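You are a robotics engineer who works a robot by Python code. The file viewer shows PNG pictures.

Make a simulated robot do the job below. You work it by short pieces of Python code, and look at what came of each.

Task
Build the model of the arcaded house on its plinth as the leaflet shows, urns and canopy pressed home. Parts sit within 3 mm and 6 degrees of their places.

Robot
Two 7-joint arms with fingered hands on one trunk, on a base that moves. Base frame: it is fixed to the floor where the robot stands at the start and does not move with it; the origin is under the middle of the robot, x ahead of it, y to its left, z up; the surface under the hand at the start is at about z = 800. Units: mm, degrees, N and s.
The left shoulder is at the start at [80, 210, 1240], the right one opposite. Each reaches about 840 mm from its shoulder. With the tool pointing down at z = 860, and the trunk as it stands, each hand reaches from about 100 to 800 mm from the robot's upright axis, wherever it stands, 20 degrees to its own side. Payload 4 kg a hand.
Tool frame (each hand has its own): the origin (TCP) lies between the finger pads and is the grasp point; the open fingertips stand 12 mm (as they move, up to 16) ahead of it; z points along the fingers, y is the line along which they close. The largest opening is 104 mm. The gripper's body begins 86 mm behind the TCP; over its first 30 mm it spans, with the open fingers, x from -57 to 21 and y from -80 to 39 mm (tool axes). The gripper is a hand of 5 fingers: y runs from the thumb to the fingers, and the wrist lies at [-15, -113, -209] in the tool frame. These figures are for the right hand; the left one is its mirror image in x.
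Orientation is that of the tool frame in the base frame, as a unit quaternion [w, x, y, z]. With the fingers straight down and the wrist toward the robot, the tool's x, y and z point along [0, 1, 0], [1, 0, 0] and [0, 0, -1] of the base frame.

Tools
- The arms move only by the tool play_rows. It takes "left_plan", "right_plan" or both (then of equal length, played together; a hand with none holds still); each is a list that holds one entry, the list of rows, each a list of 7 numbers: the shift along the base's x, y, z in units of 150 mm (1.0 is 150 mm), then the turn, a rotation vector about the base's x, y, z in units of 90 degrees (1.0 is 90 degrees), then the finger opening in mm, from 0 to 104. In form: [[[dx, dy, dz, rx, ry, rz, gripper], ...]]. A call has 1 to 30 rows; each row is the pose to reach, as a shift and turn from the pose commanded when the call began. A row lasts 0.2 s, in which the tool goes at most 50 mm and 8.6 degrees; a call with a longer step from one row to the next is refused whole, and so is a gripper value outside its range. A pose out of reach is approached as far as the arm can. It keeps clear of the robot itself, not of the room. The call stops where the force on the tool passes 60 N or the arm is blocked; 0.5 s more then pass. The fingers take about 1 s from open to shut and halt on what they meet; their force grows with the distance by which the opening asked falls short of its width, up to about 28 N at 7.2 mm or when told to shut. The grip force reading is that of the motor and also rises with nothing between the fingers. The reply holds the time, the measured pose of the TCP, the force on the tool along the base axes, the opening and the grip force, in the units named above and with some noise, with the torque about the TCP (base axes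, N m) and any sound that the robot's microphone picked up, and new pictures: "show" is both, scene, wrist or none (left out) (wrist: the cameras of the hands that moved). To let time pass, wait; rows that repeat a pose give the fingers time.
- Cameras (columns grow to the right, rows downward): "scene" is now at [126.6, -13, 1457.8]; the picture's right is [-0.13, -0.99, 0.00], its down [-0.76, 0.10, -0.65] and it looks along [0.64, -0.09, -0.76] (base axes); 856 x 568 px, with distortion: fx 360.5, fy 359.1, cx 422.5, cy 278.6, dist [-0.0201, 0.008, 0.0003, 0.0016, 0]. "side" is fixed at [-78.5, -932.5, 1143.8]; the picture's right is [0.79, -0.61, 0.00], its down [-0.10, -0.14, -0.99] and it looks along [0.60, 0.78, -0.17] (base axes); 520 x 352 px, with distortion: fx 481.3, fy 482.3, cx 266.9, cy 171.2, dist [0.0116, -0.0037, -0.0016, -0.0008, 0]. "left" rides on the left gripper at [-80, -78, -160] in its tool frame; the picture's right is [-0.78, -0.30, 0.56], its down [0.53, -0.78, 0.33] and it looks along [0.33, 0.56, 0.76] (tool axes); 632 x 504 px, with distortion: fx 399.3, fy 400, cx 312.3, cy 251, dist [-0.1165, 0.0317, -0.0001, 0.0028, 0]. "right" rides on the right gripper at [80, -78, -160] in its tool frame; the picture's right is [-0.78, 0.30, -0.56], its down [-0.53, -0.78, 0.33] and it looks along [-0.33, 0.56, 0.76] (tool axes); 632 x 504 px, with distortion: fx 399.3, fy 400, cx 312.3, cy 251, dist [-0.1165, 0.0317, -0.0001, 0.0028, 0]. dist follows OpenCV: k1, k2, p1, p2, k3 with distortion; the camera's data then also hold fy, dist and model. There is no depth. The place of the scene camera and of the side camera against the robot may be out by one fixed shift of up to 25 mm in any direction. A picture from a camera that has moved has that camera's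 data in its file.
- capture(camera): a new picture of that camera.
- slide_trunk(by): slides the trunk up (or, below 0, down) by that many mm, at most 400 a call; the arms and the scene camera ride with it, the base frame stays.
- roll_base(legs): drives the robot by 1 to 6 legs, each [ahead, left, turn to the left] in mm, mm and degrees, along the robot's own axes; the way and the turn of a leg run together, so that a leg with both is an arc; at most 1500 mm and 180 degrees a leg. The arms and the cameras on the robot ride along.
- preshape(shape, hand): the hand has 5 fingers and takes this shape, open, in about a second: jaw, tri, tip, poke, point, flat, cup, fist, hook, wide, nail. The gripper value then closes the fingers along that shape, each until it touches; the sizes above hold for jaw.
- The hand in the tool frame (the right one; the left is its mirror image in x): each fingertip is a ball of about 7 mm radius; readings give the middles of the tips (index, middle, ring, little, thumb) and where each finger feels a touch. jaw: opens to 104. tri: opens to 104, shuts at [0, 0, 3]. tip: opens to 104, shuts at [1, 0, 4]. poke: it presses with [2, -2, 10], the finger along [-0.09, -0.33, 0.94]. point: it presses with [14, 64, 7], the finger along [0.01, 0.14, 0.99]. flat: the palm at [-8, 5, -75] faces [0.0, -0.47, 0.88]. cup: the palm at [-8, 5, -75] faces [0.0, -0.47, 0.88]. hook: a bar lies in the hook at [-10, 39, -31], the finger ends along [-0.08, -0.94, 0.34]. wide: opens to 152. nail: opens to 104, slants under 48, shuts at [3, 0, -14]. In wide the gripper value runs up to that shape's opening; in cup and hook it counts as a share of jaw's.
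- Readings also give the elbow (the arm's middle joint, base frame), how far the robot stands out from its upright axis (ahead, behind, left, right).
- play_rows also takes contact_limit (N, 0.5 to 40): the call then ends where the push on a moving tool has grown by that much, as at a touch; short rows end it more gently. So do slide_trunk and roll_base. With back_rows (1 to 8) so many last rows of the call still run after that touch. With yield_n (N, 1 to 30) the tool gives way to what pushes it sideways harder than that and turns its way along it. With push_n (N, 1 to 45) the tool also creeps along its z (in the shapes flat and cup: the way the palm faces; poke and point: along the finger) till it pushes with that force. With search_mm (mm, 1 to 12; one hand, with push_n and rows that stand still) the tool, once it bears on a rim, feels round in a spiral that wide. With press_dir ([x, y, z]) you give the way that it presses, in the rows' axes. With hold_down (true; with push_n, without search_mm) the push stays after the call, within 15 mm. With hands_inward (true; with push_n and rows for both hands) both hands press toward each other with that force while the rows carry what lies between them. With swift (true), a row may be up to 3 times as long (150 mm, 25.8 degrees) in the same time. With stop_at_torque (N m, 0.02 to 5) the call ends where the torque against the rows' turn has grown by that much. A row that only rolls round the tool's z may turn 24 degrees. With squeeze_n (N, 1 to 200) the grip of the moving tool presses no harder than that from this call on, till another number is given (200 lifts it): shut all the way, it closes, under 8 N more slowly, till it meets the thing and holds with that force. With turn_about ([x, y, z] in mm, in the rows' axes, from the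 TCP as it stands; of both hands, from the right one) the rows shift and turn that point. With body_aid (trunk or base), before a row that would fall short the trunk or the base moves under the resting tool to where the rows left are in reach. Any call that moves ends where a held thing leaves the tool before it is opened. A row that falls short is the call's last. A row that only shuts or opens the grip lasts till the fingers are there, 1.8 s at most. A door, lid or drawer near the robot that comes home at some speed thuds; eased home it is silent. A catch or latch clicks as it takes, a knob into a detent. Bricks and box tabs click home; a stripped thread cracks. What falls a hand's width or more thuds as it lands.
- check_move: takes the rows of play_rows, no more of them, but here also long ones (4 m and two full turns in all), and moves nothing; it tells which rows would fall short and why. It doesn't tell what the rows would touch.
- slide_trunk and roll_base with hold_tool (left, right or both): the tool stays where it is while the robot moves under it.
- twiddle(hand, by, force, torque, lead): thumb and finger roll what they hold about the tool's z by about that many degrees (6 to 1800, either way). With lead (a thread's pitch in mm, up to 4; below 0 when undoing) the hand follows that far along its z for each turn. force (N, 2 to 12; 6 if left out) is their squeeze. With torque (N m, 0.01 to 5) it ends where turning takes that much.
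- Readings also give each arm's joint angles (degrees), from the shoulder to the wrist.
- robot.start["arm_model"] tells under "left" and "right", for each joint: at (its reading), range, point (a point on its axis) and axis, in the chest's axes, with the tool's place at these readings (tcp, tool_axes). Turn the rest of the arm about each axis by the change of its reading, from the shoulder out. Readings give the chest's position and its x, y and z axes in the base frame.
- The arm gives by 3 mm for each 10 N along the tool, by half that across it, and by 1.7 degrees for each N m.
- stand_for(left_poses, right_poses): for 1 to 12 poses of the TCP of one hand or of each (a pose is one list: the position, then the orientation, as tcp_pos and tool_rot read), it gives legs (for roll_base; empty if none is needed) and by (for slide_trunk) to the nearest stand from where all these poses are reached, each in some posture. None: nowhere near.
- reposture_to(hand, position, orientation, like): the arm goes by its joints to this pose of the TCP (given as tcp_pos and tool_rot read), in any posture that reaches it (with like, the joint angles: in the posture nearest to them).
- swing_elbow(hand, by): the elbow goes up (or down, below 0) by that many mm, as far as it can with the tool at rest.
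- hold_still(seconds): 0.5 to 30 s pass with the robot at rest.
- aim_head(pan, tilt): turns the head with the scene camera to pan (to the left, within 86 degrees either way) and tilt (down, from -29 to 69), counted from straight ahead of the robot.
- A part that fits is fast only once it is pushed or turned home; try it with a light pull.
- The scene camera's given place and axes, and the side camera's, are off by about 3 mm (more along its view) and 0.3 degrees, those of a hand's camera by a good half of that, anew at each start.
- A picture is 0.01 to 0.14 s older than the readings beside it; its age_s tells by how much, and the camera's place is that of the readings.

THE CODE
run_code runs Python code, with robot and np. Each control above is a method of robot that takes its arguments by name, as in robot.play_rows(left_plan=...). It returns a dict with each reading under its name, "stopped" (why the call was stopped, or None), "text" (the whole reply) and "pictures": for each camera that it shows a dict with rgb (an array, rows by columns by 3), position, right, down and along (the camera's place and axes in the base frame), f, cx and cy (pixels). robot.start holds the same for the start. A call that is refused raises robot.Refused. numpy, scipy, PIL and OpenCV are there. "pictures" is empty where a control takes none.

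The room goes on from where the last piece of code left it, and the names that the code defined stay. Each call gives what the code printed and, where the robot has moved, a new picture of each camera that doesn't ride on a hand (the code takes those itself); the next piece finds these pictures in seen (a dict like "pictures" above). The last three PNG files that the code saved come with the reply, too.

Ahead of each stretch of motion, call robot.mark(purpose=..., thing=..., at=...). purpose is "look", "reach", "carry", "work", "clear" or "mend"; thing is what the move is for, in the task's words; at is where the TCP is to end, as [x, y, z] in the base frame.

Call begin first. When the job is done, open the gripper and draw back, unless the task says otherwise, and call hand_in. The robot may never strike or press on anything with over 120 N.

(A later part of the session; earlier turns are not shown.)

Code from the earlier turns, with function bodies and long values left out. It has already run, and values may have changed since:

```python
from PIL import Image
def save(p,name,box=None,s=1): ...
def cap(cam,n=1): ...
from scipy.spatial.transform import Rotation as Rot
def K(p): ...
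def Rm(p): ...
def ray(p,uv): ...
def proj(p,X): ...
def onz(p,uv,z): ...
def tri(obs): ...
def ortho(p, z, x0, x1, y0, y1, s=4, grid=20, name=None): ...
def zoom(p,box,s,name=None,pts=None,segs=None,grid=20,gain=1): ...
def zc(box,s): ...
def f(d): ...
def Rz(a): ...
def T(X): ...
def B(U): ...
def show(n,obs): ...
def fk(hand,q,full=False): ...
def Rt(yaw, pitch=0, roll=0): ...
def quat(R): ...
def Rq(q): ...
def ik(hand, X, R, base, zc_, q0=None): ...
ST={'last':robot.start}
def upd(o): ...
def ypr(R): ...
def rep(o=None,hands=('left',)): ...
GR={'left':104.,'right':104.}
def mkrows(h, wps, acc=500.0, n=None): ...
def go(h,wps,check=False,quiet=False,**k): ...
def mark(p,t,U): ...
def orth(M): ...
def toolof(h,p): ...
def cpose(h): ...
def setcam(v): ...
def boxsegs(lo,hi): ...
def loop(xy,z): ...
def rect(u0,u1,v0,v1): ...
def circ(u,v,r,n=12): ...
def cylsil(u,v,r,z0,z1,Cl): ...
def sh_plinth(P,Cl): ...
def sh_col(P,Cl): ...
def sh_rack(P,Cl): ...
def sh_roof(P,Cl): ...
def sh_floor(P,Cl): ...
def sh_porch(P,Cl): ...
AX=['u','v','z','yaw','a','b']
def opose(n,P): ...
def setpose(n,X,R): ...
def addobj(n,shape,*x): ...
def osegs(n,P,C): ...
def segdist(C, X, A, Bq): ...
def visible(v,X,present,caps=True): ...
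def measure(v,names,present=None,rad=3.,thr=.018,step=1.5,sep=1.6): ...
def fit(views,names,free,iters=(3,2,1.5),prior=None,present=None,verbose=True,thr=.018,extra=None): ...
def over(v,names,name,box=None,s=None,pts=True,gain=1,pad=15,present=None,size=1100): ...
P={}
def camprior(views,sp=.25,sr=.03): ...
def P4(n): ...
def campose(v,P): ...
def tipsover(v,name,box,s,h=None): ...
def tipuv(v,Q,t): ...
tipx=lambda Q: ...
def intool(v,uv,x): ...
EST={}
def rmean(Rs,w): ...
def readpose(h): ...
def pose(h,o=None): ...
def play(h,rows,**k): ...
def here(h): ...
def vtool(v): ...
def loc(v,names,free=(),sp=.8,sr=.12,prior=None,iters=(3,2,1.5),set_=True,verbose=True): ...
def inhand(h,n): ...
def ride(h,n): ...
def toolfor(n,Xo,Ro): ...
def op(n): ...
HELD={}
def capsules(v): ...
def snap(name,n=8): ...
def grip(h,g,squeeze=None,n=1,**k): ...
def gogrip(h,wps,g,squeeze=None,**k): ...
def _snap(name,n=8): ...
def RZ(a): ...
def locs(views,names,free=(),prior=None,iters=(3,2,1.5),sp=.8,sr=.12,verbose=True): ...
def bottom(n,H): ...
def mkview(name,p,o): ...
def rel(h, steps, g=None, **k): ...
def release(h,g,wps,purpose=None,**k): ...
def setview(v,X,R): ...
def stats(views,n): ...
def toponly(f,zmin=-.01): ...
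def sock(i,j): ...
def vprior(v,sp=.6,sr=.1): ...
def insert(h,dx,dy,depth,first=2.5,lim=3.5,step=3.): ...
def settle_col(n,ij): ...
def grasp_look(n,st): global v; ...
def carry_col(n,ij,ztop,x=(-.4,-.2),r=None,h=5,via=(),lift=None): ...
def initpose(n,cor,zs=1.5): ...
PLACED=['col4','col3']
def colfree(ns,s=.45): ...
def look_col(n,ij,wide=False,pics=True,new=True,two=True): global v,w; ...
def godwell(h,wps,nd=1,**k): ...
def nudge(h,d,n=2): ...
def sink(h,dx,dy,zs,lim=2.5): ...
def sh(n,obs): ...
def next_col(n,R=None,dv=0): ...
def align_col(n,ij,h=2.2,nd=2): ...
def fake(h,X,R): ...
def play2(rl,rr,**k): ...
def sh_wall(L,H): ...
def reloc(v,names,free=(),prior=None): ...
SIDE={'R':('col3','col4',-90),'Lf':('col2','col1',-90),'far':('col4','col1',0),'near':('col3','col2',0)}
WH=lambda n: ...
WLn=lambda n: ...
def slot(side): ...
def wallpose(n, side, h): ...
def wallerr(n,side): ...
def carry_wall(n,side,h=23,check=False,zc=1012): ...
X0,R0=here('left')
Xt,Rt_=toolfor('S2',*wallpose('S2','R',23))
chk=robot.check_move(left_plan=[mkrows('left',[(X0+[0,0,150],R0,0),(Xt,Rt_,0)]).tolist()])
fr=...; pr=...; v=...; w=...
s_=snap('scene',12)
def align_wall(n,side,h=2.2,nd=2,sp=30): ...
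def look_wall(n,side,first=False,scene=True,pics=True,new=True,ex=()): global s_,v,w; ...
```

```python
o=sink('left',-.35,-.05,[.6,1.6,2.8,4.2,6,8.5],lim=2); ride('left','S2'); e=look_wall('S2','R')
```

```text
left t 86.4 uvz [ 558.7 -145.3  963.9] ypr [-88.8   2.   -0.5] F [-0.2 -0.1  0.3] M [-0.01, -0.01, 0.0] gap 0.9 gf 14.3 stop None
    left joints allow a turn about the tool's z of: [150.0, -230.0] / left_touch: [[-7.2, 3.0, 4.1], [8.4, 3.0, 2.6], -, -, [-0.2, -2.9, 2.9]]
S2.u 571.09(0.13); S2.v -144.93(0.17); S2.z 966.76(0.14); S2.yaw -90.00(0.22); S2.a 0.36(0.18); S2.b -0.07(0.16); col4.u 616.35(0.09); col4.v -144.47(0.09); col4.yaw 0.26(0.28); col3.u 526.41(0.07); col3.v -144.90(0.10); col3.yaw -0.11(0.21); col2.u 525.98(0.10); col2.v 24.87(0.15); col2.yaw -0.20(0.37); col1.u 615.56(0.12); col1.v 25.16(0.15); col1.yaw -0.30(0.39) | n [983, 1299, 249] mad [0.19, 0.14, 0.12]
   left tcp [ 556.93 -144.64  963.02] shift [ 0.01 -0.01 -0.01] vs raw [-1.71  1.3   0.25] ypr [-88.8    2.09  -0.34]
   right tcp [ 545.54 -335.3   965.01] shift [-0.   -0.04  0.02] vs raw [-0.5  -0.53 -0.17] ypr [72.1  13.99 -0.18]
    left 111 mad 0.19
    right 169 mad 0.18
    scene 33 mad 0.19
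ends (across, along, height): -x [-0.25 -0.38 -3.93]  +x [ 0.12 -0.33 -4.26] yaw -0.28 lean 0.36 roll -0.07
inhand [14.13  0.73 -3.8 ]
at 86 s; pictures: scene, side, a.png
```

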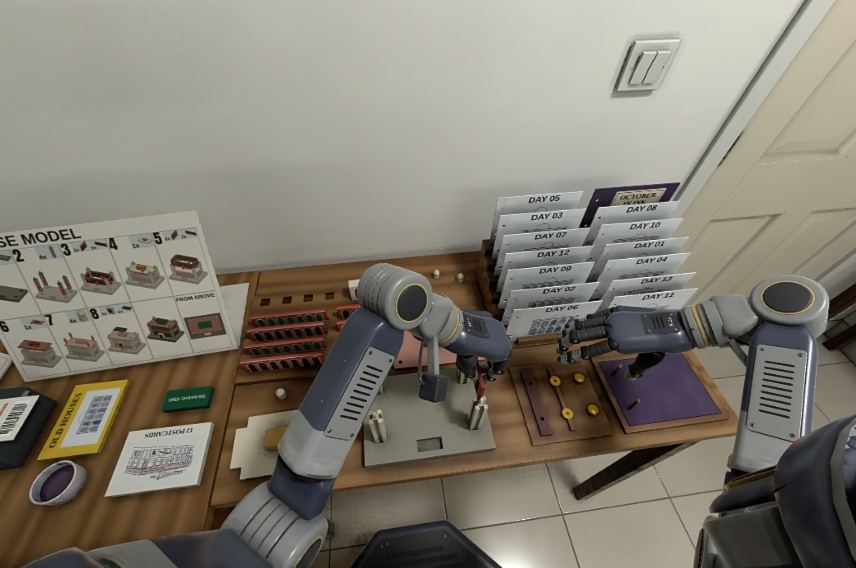

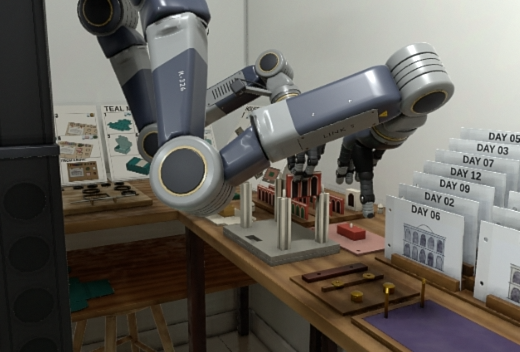

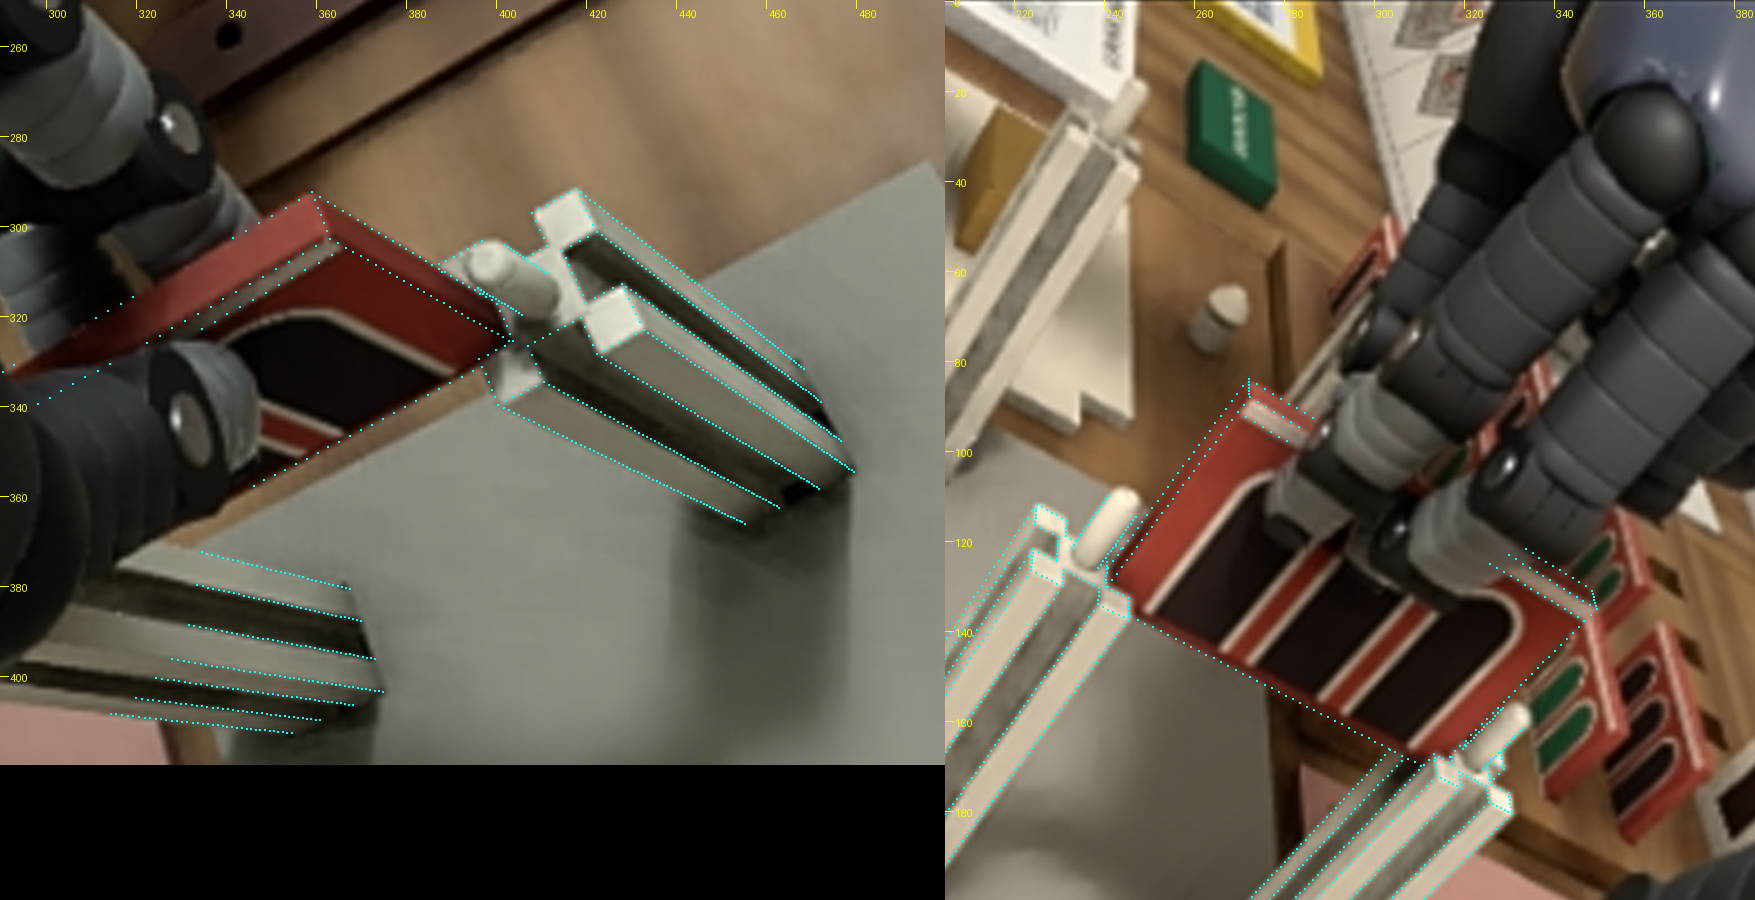

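```python
def slide(dx,dy,depth,lim=3):
    zs=list(np.arange(4,depth-7,5.))+[depth-5,depth-2.5,depth-1,depth]
    return rel('left',[(dx*min(1,z/15),dy*min(1,z/15),-z) for z in zs],contact_limit=lim)
o=slide(.3,0,96.8); ride('left','S2'); e=look_wall('S2','R'); save(w,'b.png',(130,40,420,290),4)
```

```text
left t 91.2 uvz [ 556.7 -145.4  865.4] ypr [-88.8   2.   -0.5] F [-0.1  0.4  0.4] M [0.01, -0.03, -0.02] gap 0.2 gf 13.4 stop None
    left joints allow a turn about the tool's z of: [140.0, -210.0] / left_touch: [[-8.7, 2.6, 3.9], [9.8, 2.9, 3.5], -, -, [-0.2, -3.0, 3.5]]
S2.u 571.71(1.00); S2.v -145.16(0.19); S2.z 868.74(0.23); S2.yaw -89.46(0.41); S2.a 0.29(0.33); S2.b -0.46(0.49); col4.u 616.44(0.13); col4.v -144.53(0.14); col4.yaw 0.36(0.38); col3.u 526.29(0.07); col3.v -145.21(0.10); col3.yaw 0.08(0.16); col2.u 525.94(0.11); col2.v 24.87(0.15); col2.yaw -0.23(0.37); col1.u 615.56(0.15); col1.v 25.16(0.15); col1.yaw -0.30(0.40) | n [637, 970, 248] mad [0.19, 0.19, 0.18]
   left tcp [ 557.33 -145.88  864.07] shift [-0.18 -0.22  0.01] vs raw [ 0.14  0.03 -1.54] ypr [-88.74   2.37  -0.77]
   right tcp [ 545.41 -335.26  965.3 ] shift [ 0.03 -0.05 -0.  ] vs raw [-0.59 -0.47  0.12] ypr [72.11 13.96 -0.25]
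    left 34 mad 0.25
    right 45 mad 0.44
    scene 11 mad 0.20
ends (across, along, height): -x [   0.11    0.02 -101.69]  +x [  -0.04   -0.14 -102.55] yaw 0.11 lean 0.29 roll -0.46
inhand [14.33 -0.22 -4.87]
at 91 s; pictures: scene, side, a.png, b.png
```

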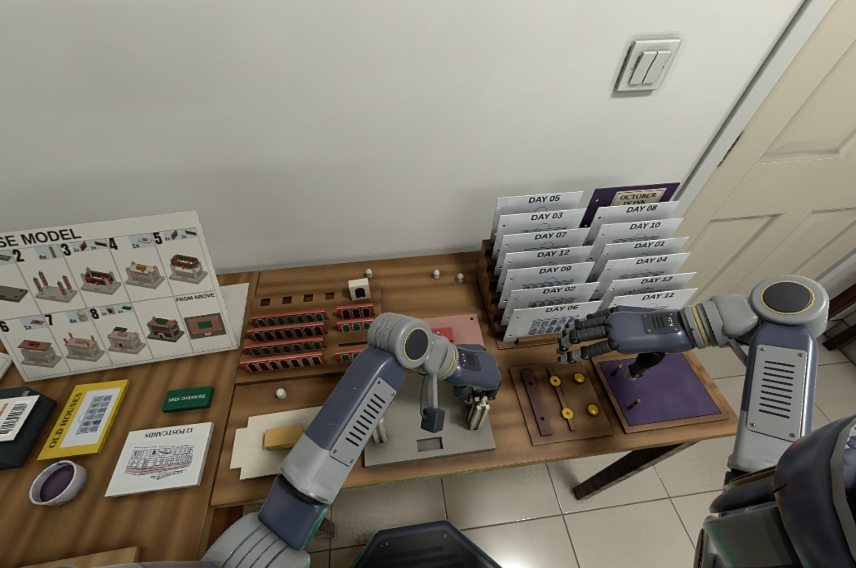

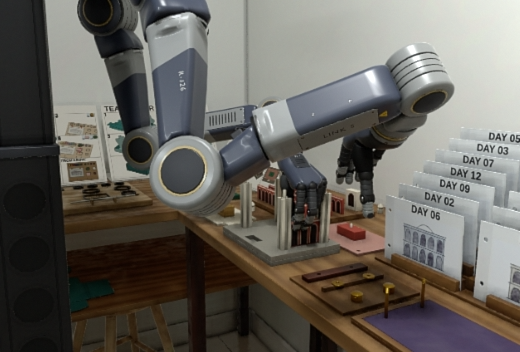

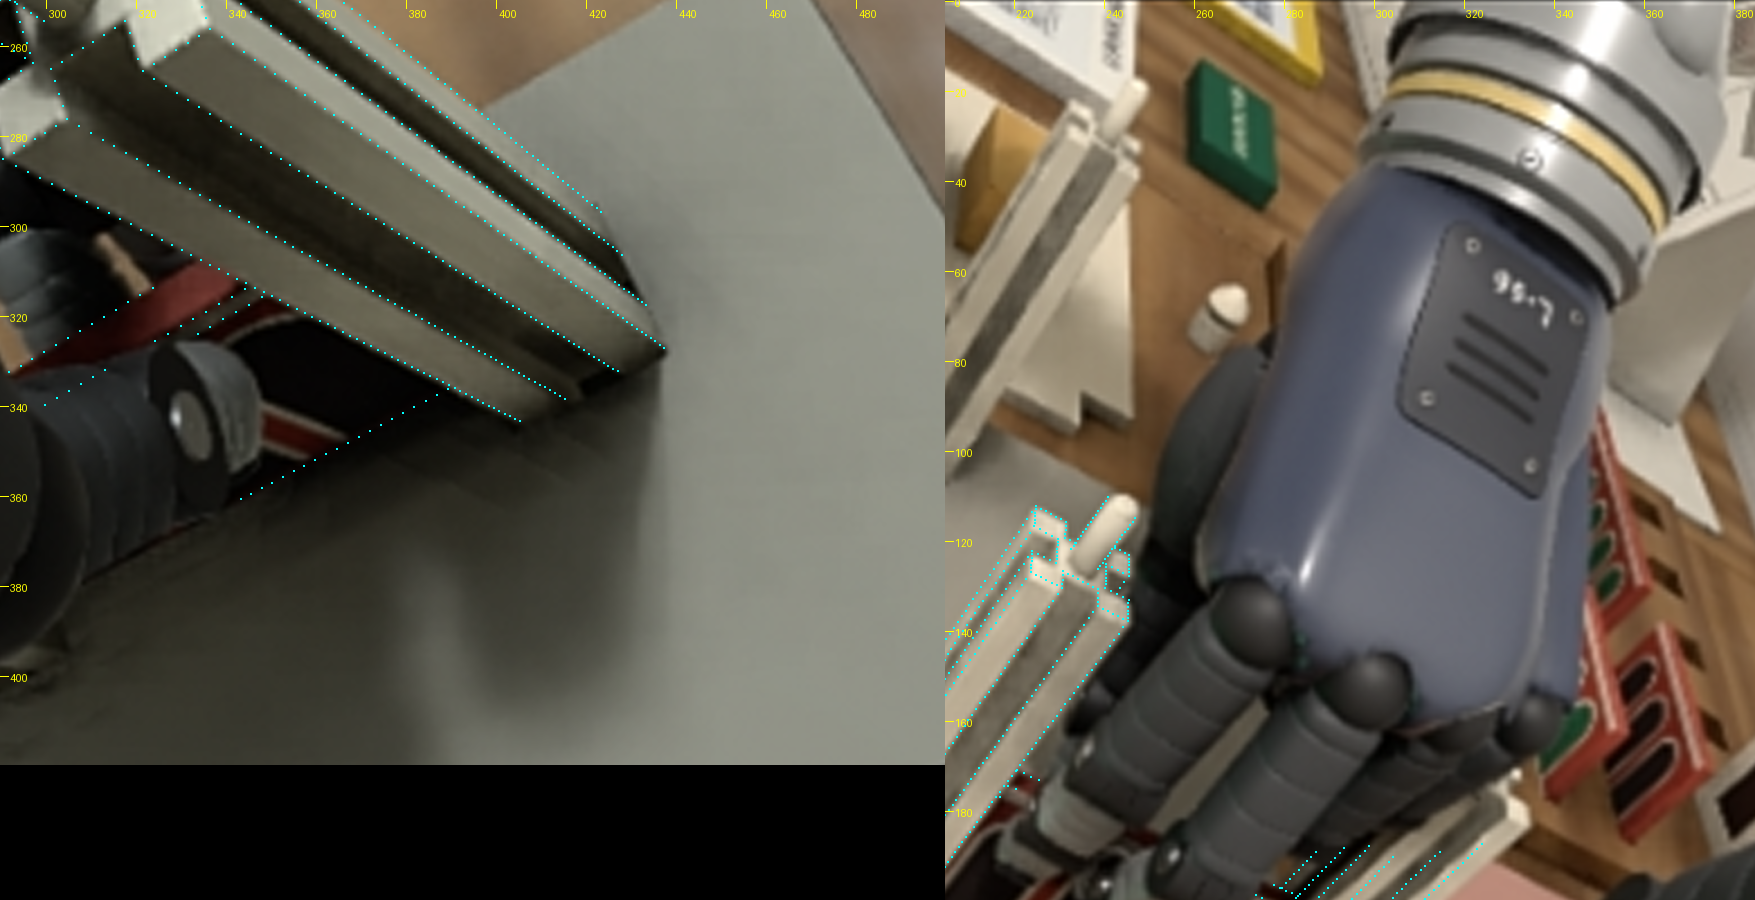

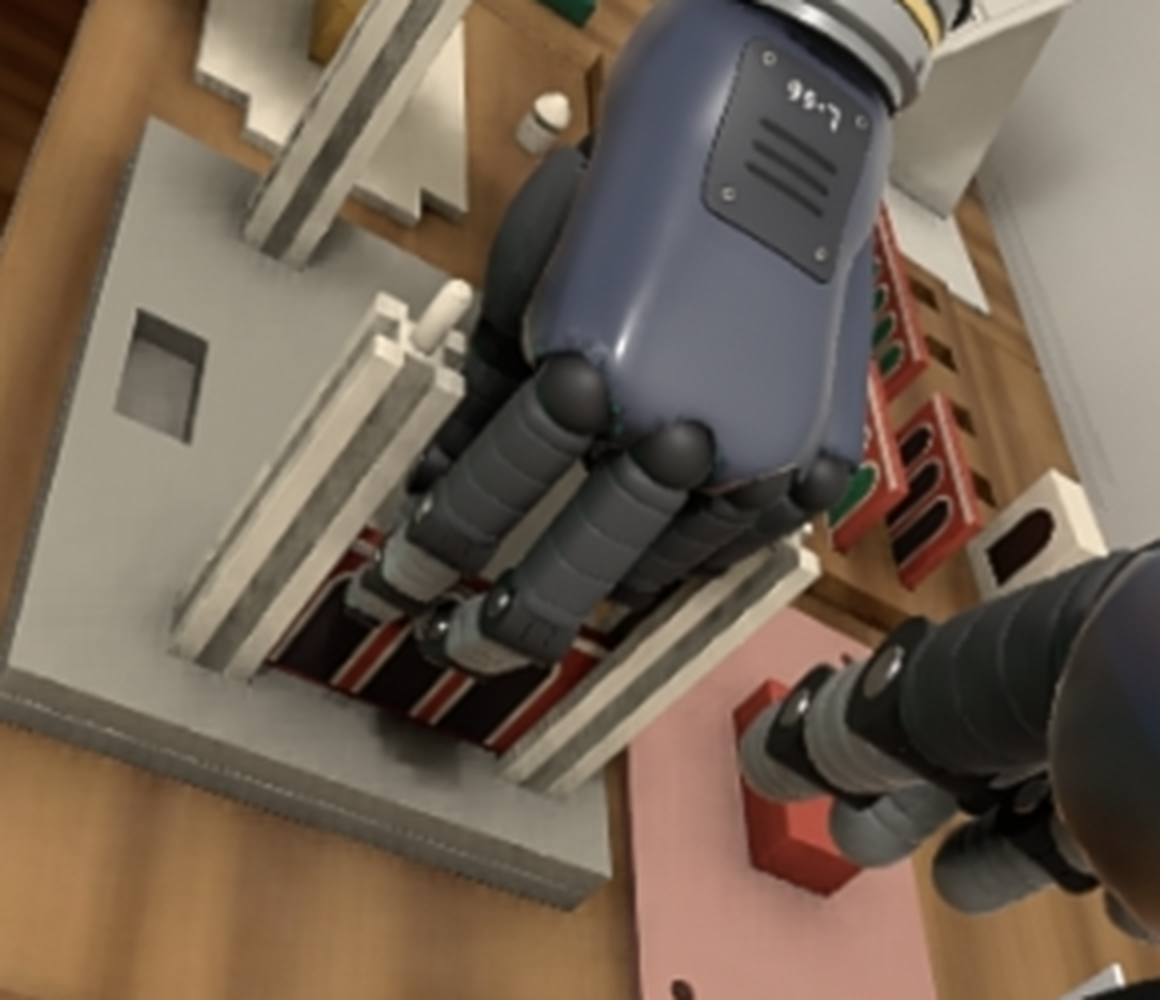

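```python
CMD={h:[EST[h][0].copy(),EST[h][1].copy()] for h in EST}; CMD['left'][0]=B([557.2,-145.3,865.2]); CMD['left'][1]=Rt(-88.78,2.1,-.4)
OFFLOG=[]
def pose(h,o=None):
    if o is None: return CMD[h][0],CMD[h][1]
    return np.array(o[h+'_tcp_pos'],float),Rq(o[h+'_tool_rot'])
def here(h): X,R=EST[h]; return T(X),R
def cmd(h): return T(CMD[h][0]),CMD[h][1]
def adv(h,rows,o,k):
    X0,R0=CMD[h]; GR[h]=float(rows[-1,6]); Xm,Rm_=readpose(h); Xp=X0+rows[-1,:3]*150; Rp=Rot.from_rotvec(rows[-1,3:6]*np.pi/2).as_matrix()@R0
    if o['stopped'] or any(x in k for x in ('push_n','yield_n','turn_about','search_mm')):
        EST[h]=(Xm,Rm_); CMD[h]=[Xm.copy(),Rm_.copy()]
        if o['stopped'] and 'contact_limit' in k and np.ptp(rows[len(rows)//2:,:2],axis=0).max()<1e-3: CMD[h]=[np.r_[Xp[:2],Xm[2]],Rp]
    else:
        CMD[h]=[Xp,Rp]; EST[h]=(Xm,Rm_) if np.linalg.norm(Xm-Xp)>3.5 else ((Xp+Xm)/2,rmean([Rp,Rm_],[1,1]))
    ST['dev']=T(Xm-Xp)
def play(h,rows,**k):
    rows=np.array(rows,float); o=upd(robot.play_rows(**{h+'_plan':[rows.tolist()]},**k)); adv(h,rows,o,k); return o
def play2(rl,rr,**k):
    n=max(len(rl),len(rr)); pad=lambda r:np.vstack([r]+[r[-1]]*(n-len(r))); R={'left':pad(rl),'right':pad(rr)}
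    o=upd(robot.play_rows(left_plan=[R['left'].tolist()],right_plan=[R['right'].tolist()],**k))
    for h in R: adv(h,R[h],o,k)
    rep(o,('left','right')); return o
def off(h):
    d=T(EST[h][0]-CMD[h][0]); r=T(np.degrees(Rot.from_matrix(EST[h][1]@CMD[h][1].T).as_rotvec())); print('actual-cmd',d,r); OFFLOG.append((h,ST['last']['time'],T(CMD[h][0]),d,r)); return d,r
def trust(h,f=1.):
    CMD[h]=[CMD[h][0]+f*(EST[h][0]-CMD[h][0]),rmean([CMD[h][1],EST[h][1]],[1-f+1e-9,f+1e-9])]
def seat_wall(n,side):
    c,yw=slot(side); setpose(n,np.r_[c[:2],P['plinth.z']+P['wH1']+(0 if WH(n)>48 else P['fl_t']+P['wH2'])],Rz(yw)); HELD.pop(n,None)
def next_wall(n,dx,thing,up=95):
    X0,R0=cmd('left'); c=op(n); G=np.array([c[0]+.5,c[1]-dx,c[2]-3.7])
    mark('clear','wall',X0+[0,0,up]); play('left',[[0,0,0,0,0,0,20]])
    mark('reach',thing,G); zt=max(X0[2]+up,985)
    rows=mkrows('left',[([X0[0],X0[1],zt-25],R0,20,110,3),([X0[0],X0[1],zt+15],R0,22,160,35),([G[0],G[1],955],Rt(0),22,215,45),(G+[0,0,14],Rt(0),22,130,2),(G,Rt(0),22,35)]); last=rows[-1].copy(); last[6]=0
    print(len(rows)); o=play('left',np.vstack([rows,last]),squeeze_n=14); rep(o); print(o['left_fingertips'],ST['dev'])
def grasp_wall_look(n,st):
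    global v
    v=snap('left'); reloc(v,st); off('left'); z=P[n+'.z']
    fit([v],[n],[n],prior={n+'.z':(z,.3),n+'.b':(0,.3),n+'.yaw':(0,1)},iters=(3,2,1.5)); HELD[n]=inhand('left',n); print(HELD[n][0])
    over(v,[n]+st,'a.png',box=(240,180,560,480),s=3)
seat_wall('S2','R')
next_wall('S4',13.5,'short ground floor wall')
grasp_wall_look('S4',['roof','porch','S1','S3'])
```

```text
23
left t 98.8 uvz [801.   52.4 847.8] ypr [ 0.  -0.1 -0.1] F [ 0.1 -0.5  0.3] M [-0.03, -0.01, 0.03] gap 0.1 gf 13.9 stop None
    left joints allow a turn about the tool's z of: [90.0, -80.0] / left_touch: [[-9.0, 3.1, 4.4], [8.5, 3.1, 4.1], -, -, [-0.2, -2.9, 2.9]]
[[-9.0, 8.4, 3.8], [8.0, 7.8, 3.9], [25.7, -6.8, -58.2], [35.6, -8.6, -63.2], [0.4, -7.4, 3.0]] [ 1.41  1.16 -1.95]
 | n [334] mad [0.13]
   left tcp [801.29  52.27 848.2 ] shift [-0.    0.    0.01] vs raw [-0.02 -0.12  0.31] ypr [ 0.22  0.09 -0.09]
actual-cmd [ 1.39  1.05 -1.64] [-0.09 -0.09  0.22]
n 72 mad 0.26 S4.u 799.10(0.35); S4.v 63.23(0.24); S4.z 853.55(0.30); S4.yaw 0.16(0.67); S4.a 3.16(0.86); S4.b -0.04(0.30)
[10.95 -2.14 -5.37]
at 99 s; pictures: scene, side, a.png
```

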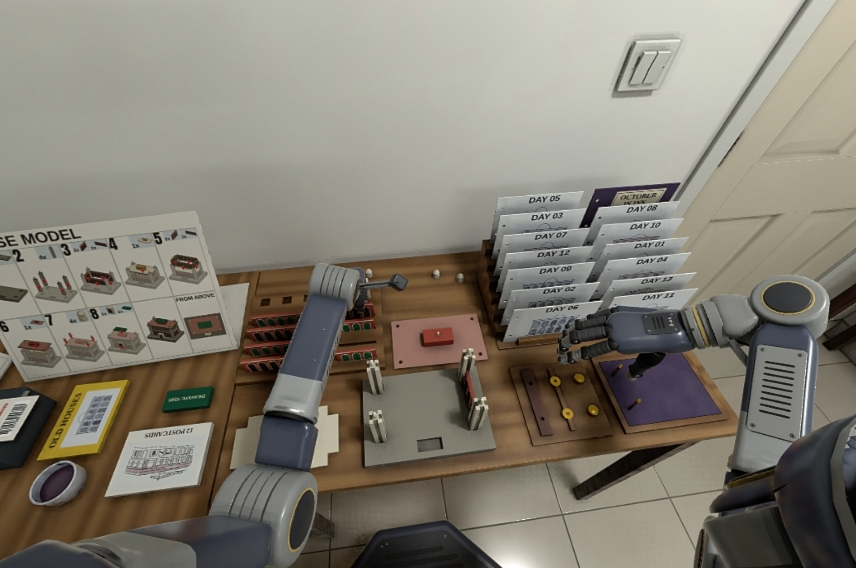

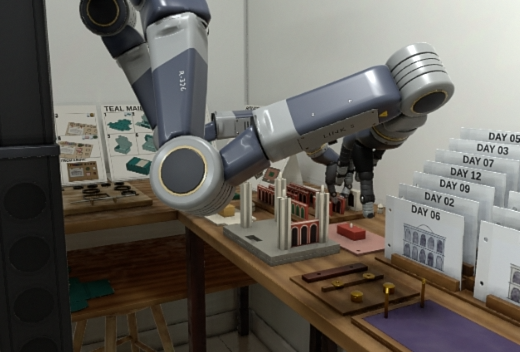

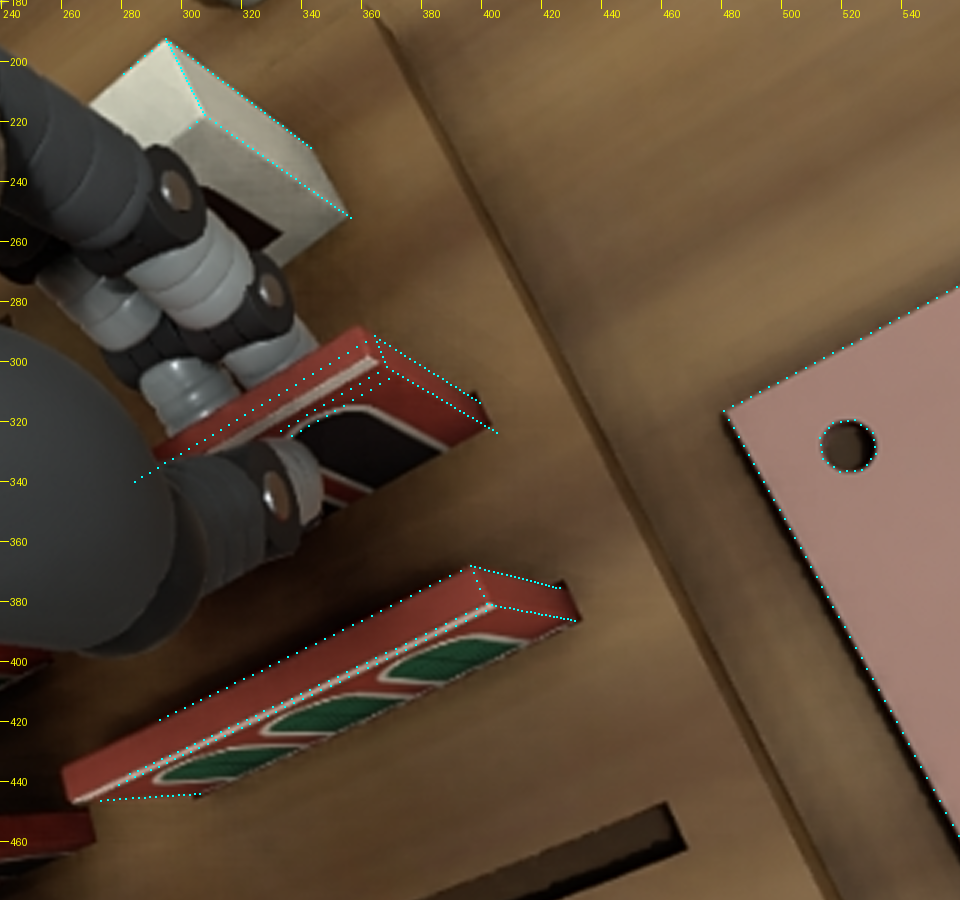

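```python
def grasp_wall_fit(n):
    c=op(n); X,R=here('left'); top=np.array([X[0]+.2,c[1],c[2]]); P[n+'.u']=top[0]; P[n+'.a']=np.degrees((top[0]-c[0])/45)
    fit([v],[n],[n],prior={n+'.z':(c[2],.3),n+'.b':(0,.3),n+'.yaw':(0,1),n+'.v':(c[1],.6)},iters=(2.5,2,1.5)); HELD[n]=inhand('left',n); print(HELD[n][0])
setpose('S4',np.array([799.4,64.73,853.6]),Rz(-.1)); grasp_wall_fit('S4')
def carry_wall(n,side,h=23,check=False,zc=1012):
    X0,R0=cmd('left'); Xt,Rt_=toolfor(n,*wallpose(n,side,h))
    if not check: mark('carry','wall',Xt-[0,0,h+(102 if WH(n)>48 else 47)])
    Rmid=rmean([R0,Rt_],[3,1])
    wp=[(X0+[0,0,14],R0,0,40,4),(X0+[0,0,62],R0,0,150,15),([X0[0]-10,X0[1]-8,zc-10],Rmid,0,200,40),([Xt[0],Xt[1],Xt[2]+26],Rt_,0,205,16),(Xt,Rt_,0,45)]
    if check: return go('left',wp,check=True)
    o=godwell('left',wp,nd=2); print(ST['dev'],o['left_joint angles']); ride('left',n)
X0,R0=cmd('left'); Xt,Rt_=toolfor('S4',*wallpose('S4','Lf',23))
chk=robot.check_move(left_plan=[mkrows('left',[(X0+[0,0,150],R0,0),(Xt,Rt_,0)]).tolist()]); print(chk['text'][:100])
if 'every row is in reach' in chk['text']:
    carry_wall('S4','Lf'); e=look_wall('S4','Lf',first=True,ex=['S2','floor']); off('left')
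```

```text
n 104 mad 0.18 S4.u 802.72(0.22); S4.v 64.98(0.18); S4.z 853.63(0.30); S4.yaw -0.56(0.37); S4.a 3.69(0.76); S4.b -0.04(0.29)
[12.7   1.49 -5.45]
every row is in reach
left fingertips at the last pose, as now bent (base frame): [[545.0, -75.0, 98
left t 103.1 uvz [558.9  26.2 987.5] ypr [-88.7   3.7  -0.4] F [-0.8 -0.8  0.1] M [-0.01, -0.0, 0.0] gap 0.0 gf 13.6 stop None
    left joints allow a turn about the tool's z of: [170.0, -120.0] / left_mean force: [0.13, 0.27, -0.23] / left_touch: [[-9.8, 2.8, 3.5], [7.9, 2.6, 4.8], -, -, [-0.5, -3.1, 3.0]]
[ 1.42  0.33 -1.53] [-15.4, 16.4, 7.0, 109.9, 41.9, -112.2, -59.1]
S4.u 571.17(0.15); S4.v 25.46(0.18); S4.z 993.61(0.14); S4.yaw -90.74(0.25); S4.a 0.28(0.15); S4.b 0.06(0.19); col4.u 616.26(0.08); col4.v -144.69(0.10); col4.yaw 0.54(0.30); col3.u 526.18(0.07); col3.v -145.05(0.10); col3.yaw -0.33(0.26); col2.u 526.06(0.06); col2.v 24.78(0.09); col2.yaw 0.06(0.22); col1.u 615.62(0.07); col1.v 25.33(0.08); col1.yaw -0.17(0.26) | n [1449, 1755, 754] mad [0.15, 0.14, 0.14]
   left tcp [559.07  25.52 986.41] shift [0.08 0.05 0.15] vs raw [-0.37 -0.74 -0.35] ypr [-88.78   3.72  -0.46]
   right tcp [ 545.62 -335.21  964.88] shift [-0.28  0.03  0.06] vs raw [-0.36 -0.52 -0.3 ] ypr [72.12 13.99 -0.21]
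    left 142 mad 0.13
    right 83 mad 0.14
    scene 31 mad 0.18
ends (across, along, height): -x [-1.39  0.17 22.77]  +x [ 0.1   0.6  22.86] yaw -1.09 lean 0.28 roll 0.06
inhand [12.04  0.78 -7.26]
actual-cmd [ 1.04 -0.41 -1.88] [0.06 0.36 0.23]
at 103 s; pictures: scene, side, a.png
```

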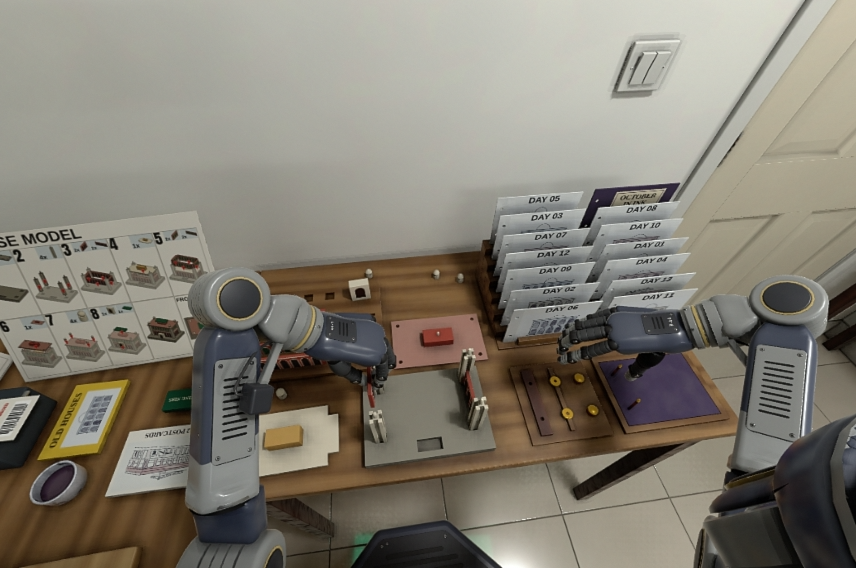

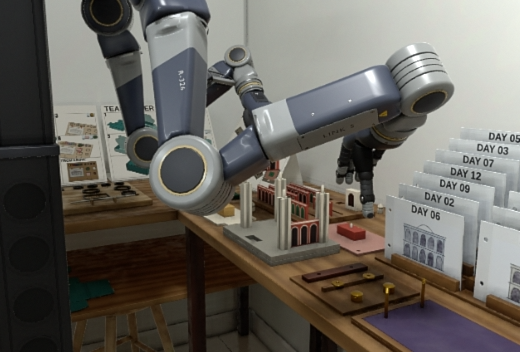

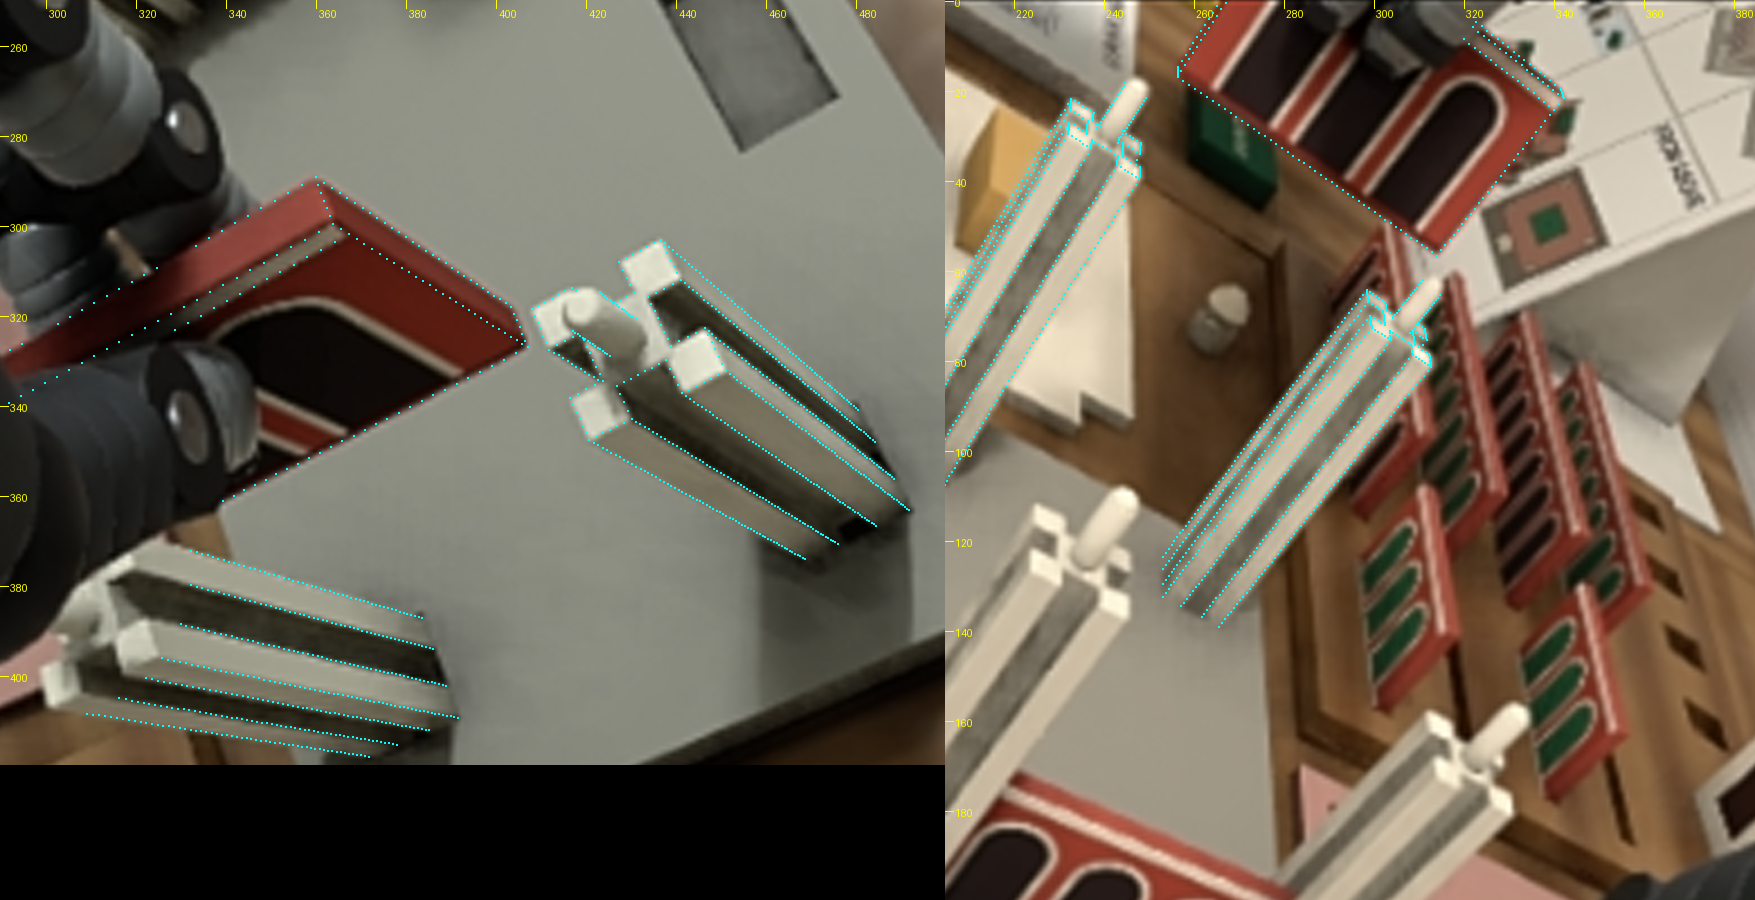

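```python
trust('left')
def align_wall(n,side,h=2.2,nd=2,sp=30):
    Xt,Rt_=toolfor(n,*wallpose(n,side,h)); X0,R0=cmd('left'); wp=[(Xt,Rt_,0,sp)]
    if X0[2]-Xt[2]>12: wp=[(Xt+[0,0,(X0[2]-Xt[2])*.65],Rt_,0,sp,3)]+wp
    godwell('left',wp,nd=nd); ride('left',n); print('target',Xt,ypr(Rt_))
align_wall('S4','Lf'); e=look_wall('S4','Lf',ex=['S2','floor']); off('left')
```

```text
left t 104.4 uvz [558.9  25.9 966.3] ypr [-87.9   4.   -0.2] F [-1.3 -0.5  0. ] M [-0.01, -0.04, -0.03] gap 0.0 gf 14.2 stop None
    left joints allow a turn about the tool's z of: [170.0, -120.0] / left_mean force: [-0.18, -0.06, -0.39] / left_touch: [[-9.6, 2.0, 4.1], [7.3, 3.3, 3.6], -, -, [-0.3, -2.6, 3.2]]
target [558.74  24.84 965.81] [-87.69   3.99  -0.53]
S4.u 570.89(0.14); S4.v 25.04(0.17); S4.z 973.66(0.14); S4.yaw -90.00(0.27); S4.a -0.12(0.16); S4.b 0.27(0.20); col4.u 616.17(0.08); col4.v -144.74(0.10); col4.yaw 0.61(0.30); col3.u 526.15(0.07); col3.v -144.99(0.10); col3.yaw -0.50(0.26); col2.u 526.10(0.06); col2.v 24.73(0.09); col2.yaw 0.13(0.22); col1.u 615.61(0.07); col1.v 25.32(0.07); col1.yaw -0.07(0.27) | n [1427, 1724, 719] mad [0.15, 0.13, 0.14]
   left tcp [558.87  24.89 966.38] shift [ 0.04 -0.05 -0.01] vs raw [-0.42 -1.13 -0.24] ypr [-88.01   4.15  -0.26]
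   right tcp [ 545.59 -335.09  964.8 ] shift [-0.07  0.05 -0.02] vs raw [-0.   -0.32  0.  ] ypr [72.1  13.99 -0.2 ]
    left 140 mad 0.15
    right 70 mad 0.13
    scene 17 mad 0.14
ends (across, along, height): -x [-0.17  0.03  2.68]  +x [0.34 0.51 3.05] yaw -0.38 lean -0.12 roll 0.27
inhand [11.99  0.79 -7.3 ]
actual-cmd [0.13 0.05 0.57] [-0.14 -0.28 -0.3 ]
at 104 s; pictures: scene, side, a.png
```

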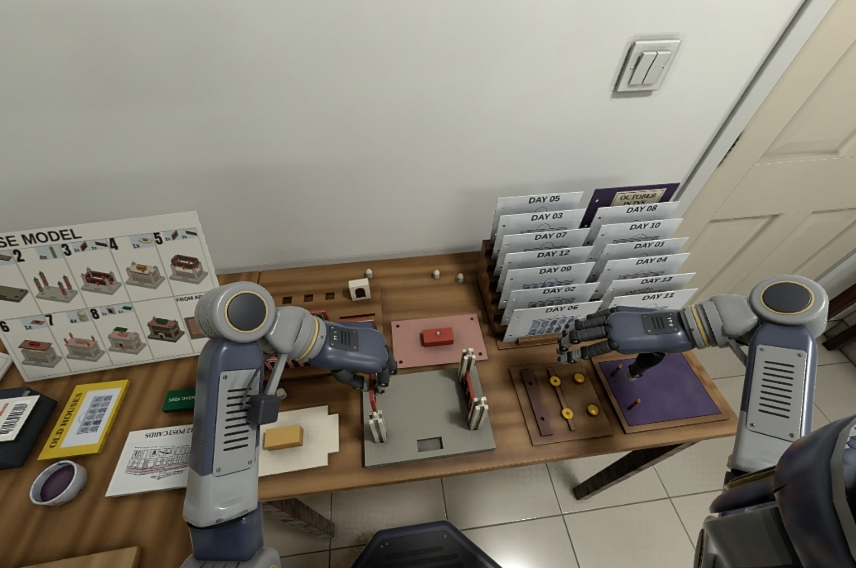

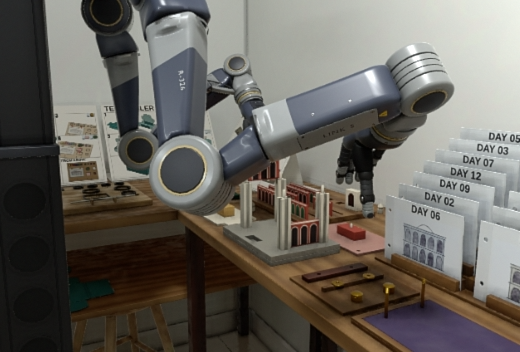

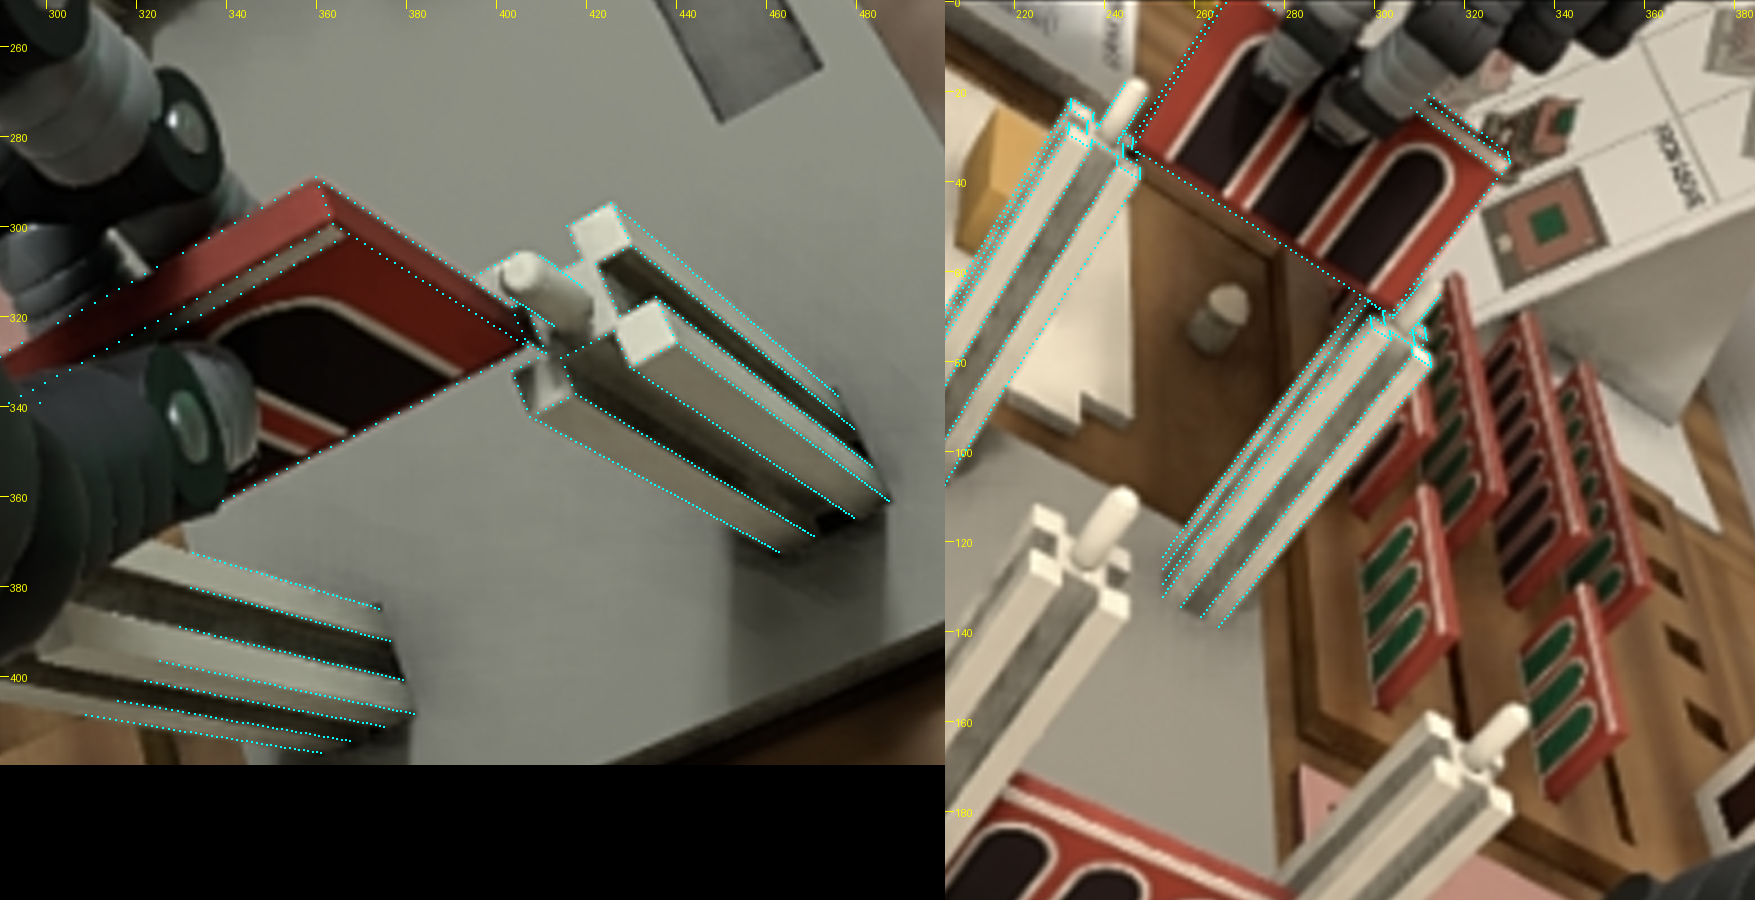

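```python
def entered(e): return e[:,2].max()<-2.2 and abs(e[0,2]-e[1,2])<1.6 and np.abs(e[:,0]).max()<1.3
o=sink('left',-.2,.05,[.6,1.6,2.8,4.2,6,8.],lim=2); ride('left','S4'); e=look_wall('S4','Lf',ex=['S2','floor']); off('left')
if entered(e):
    d=cmd('left')[0][2]-here('left')[0][2]
    o=slide(0,0,102.1+e[:,2].mean()+d-.6); ride('left','S4'); w=snap('right'); s_=snap('scene'); v=snap('left')
    save(w,'b.png',(150,0,400,200),4); zoom(s_,(330,330,510,470),6,'c.png')
```

```text
left t 106.1 uvz [558.9  26.1 958. ] ypr [-88.    4.   -0.3] F [ 0.1 -0.1 -0.6] M [0.01, 0.03, -0.03] gap 0.0 gf 13.8 stop None
    left joints allow a turn about the tool's z of: [170.0, -130.0] / left_touch: [[-8.9, 2.8, 3.5], [6.9, 2.7, 3.0], -, -, [-0.5, -2.8, 3.0]]
S4.u 570.28(0.14); S4.v 25.52(0.18); S4.z 965.05(0.14); S4.yaw -88.83(0.29); S4.a -0.67(0.17); S4.b 0.82(0.20); col4.u 616.13(0.08); col4.v -144.76(0.10); col4.yaw 0.64(0.30); col3.u 526.14(0.07); col3.v -144.97(0.10); col3.yaw -0.56(0.26); col2.u 526.11(0.06); col2.v 24.71(0.10); col2.yaw 0.12(0.22); col1.u 615.61(0.08); col1.v 25.33(0.08); col1.yaw -0.04(0.28) | n [1355, 1722, 715] mad [0.17, 0.13, 0.14]
   left tcp [558.88  24.95 957.7 ] shift [ 0.02 -0.   -0.02] vs raw [-0.08 -0.72  0.27] ypr [-88.03   4.13  -0.28]
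   right tcp [ 545.61 -335.1   964.79] shift [-0.03  0.01  0.01] vs raw [-0.09 -0.31 -0.01] ypr [72.09 13.99 -0.19]
    left 120 mad 0.16
    right 74 mad 0.08
    scene 19 mad 0.13
ends (across, along, height): -x [ 0.6 -0.1 -6.3]  +x [-0.47  0.38 -5.19] yaw 0.77 lean -0.67 roll 0.82
inhand [11.38  0.35 -7.39]
actual-cmd [ 0.35  0.05 -0.11] [-0.13 -0.26 -0.33]
left t 110.7 uvz [557.2  25.5 862.2] ypr [-88.    4.1  -0.2] F [ 0.2 -1.4  0.5] M [-0.01, -0.04, 0.01] gap 0.0 gf 14.2 stop None
    left joints allow a turn about the tool's z of: [160.0, -150.0] / left_touch: [[-9.6, 3.2, 4.0], [7.4, 3.0, 3.0], -, -, [-1.4, -2.2, 3.1]]
at 111 s; pictures: scene, side, a.png, b.png, c.png
```

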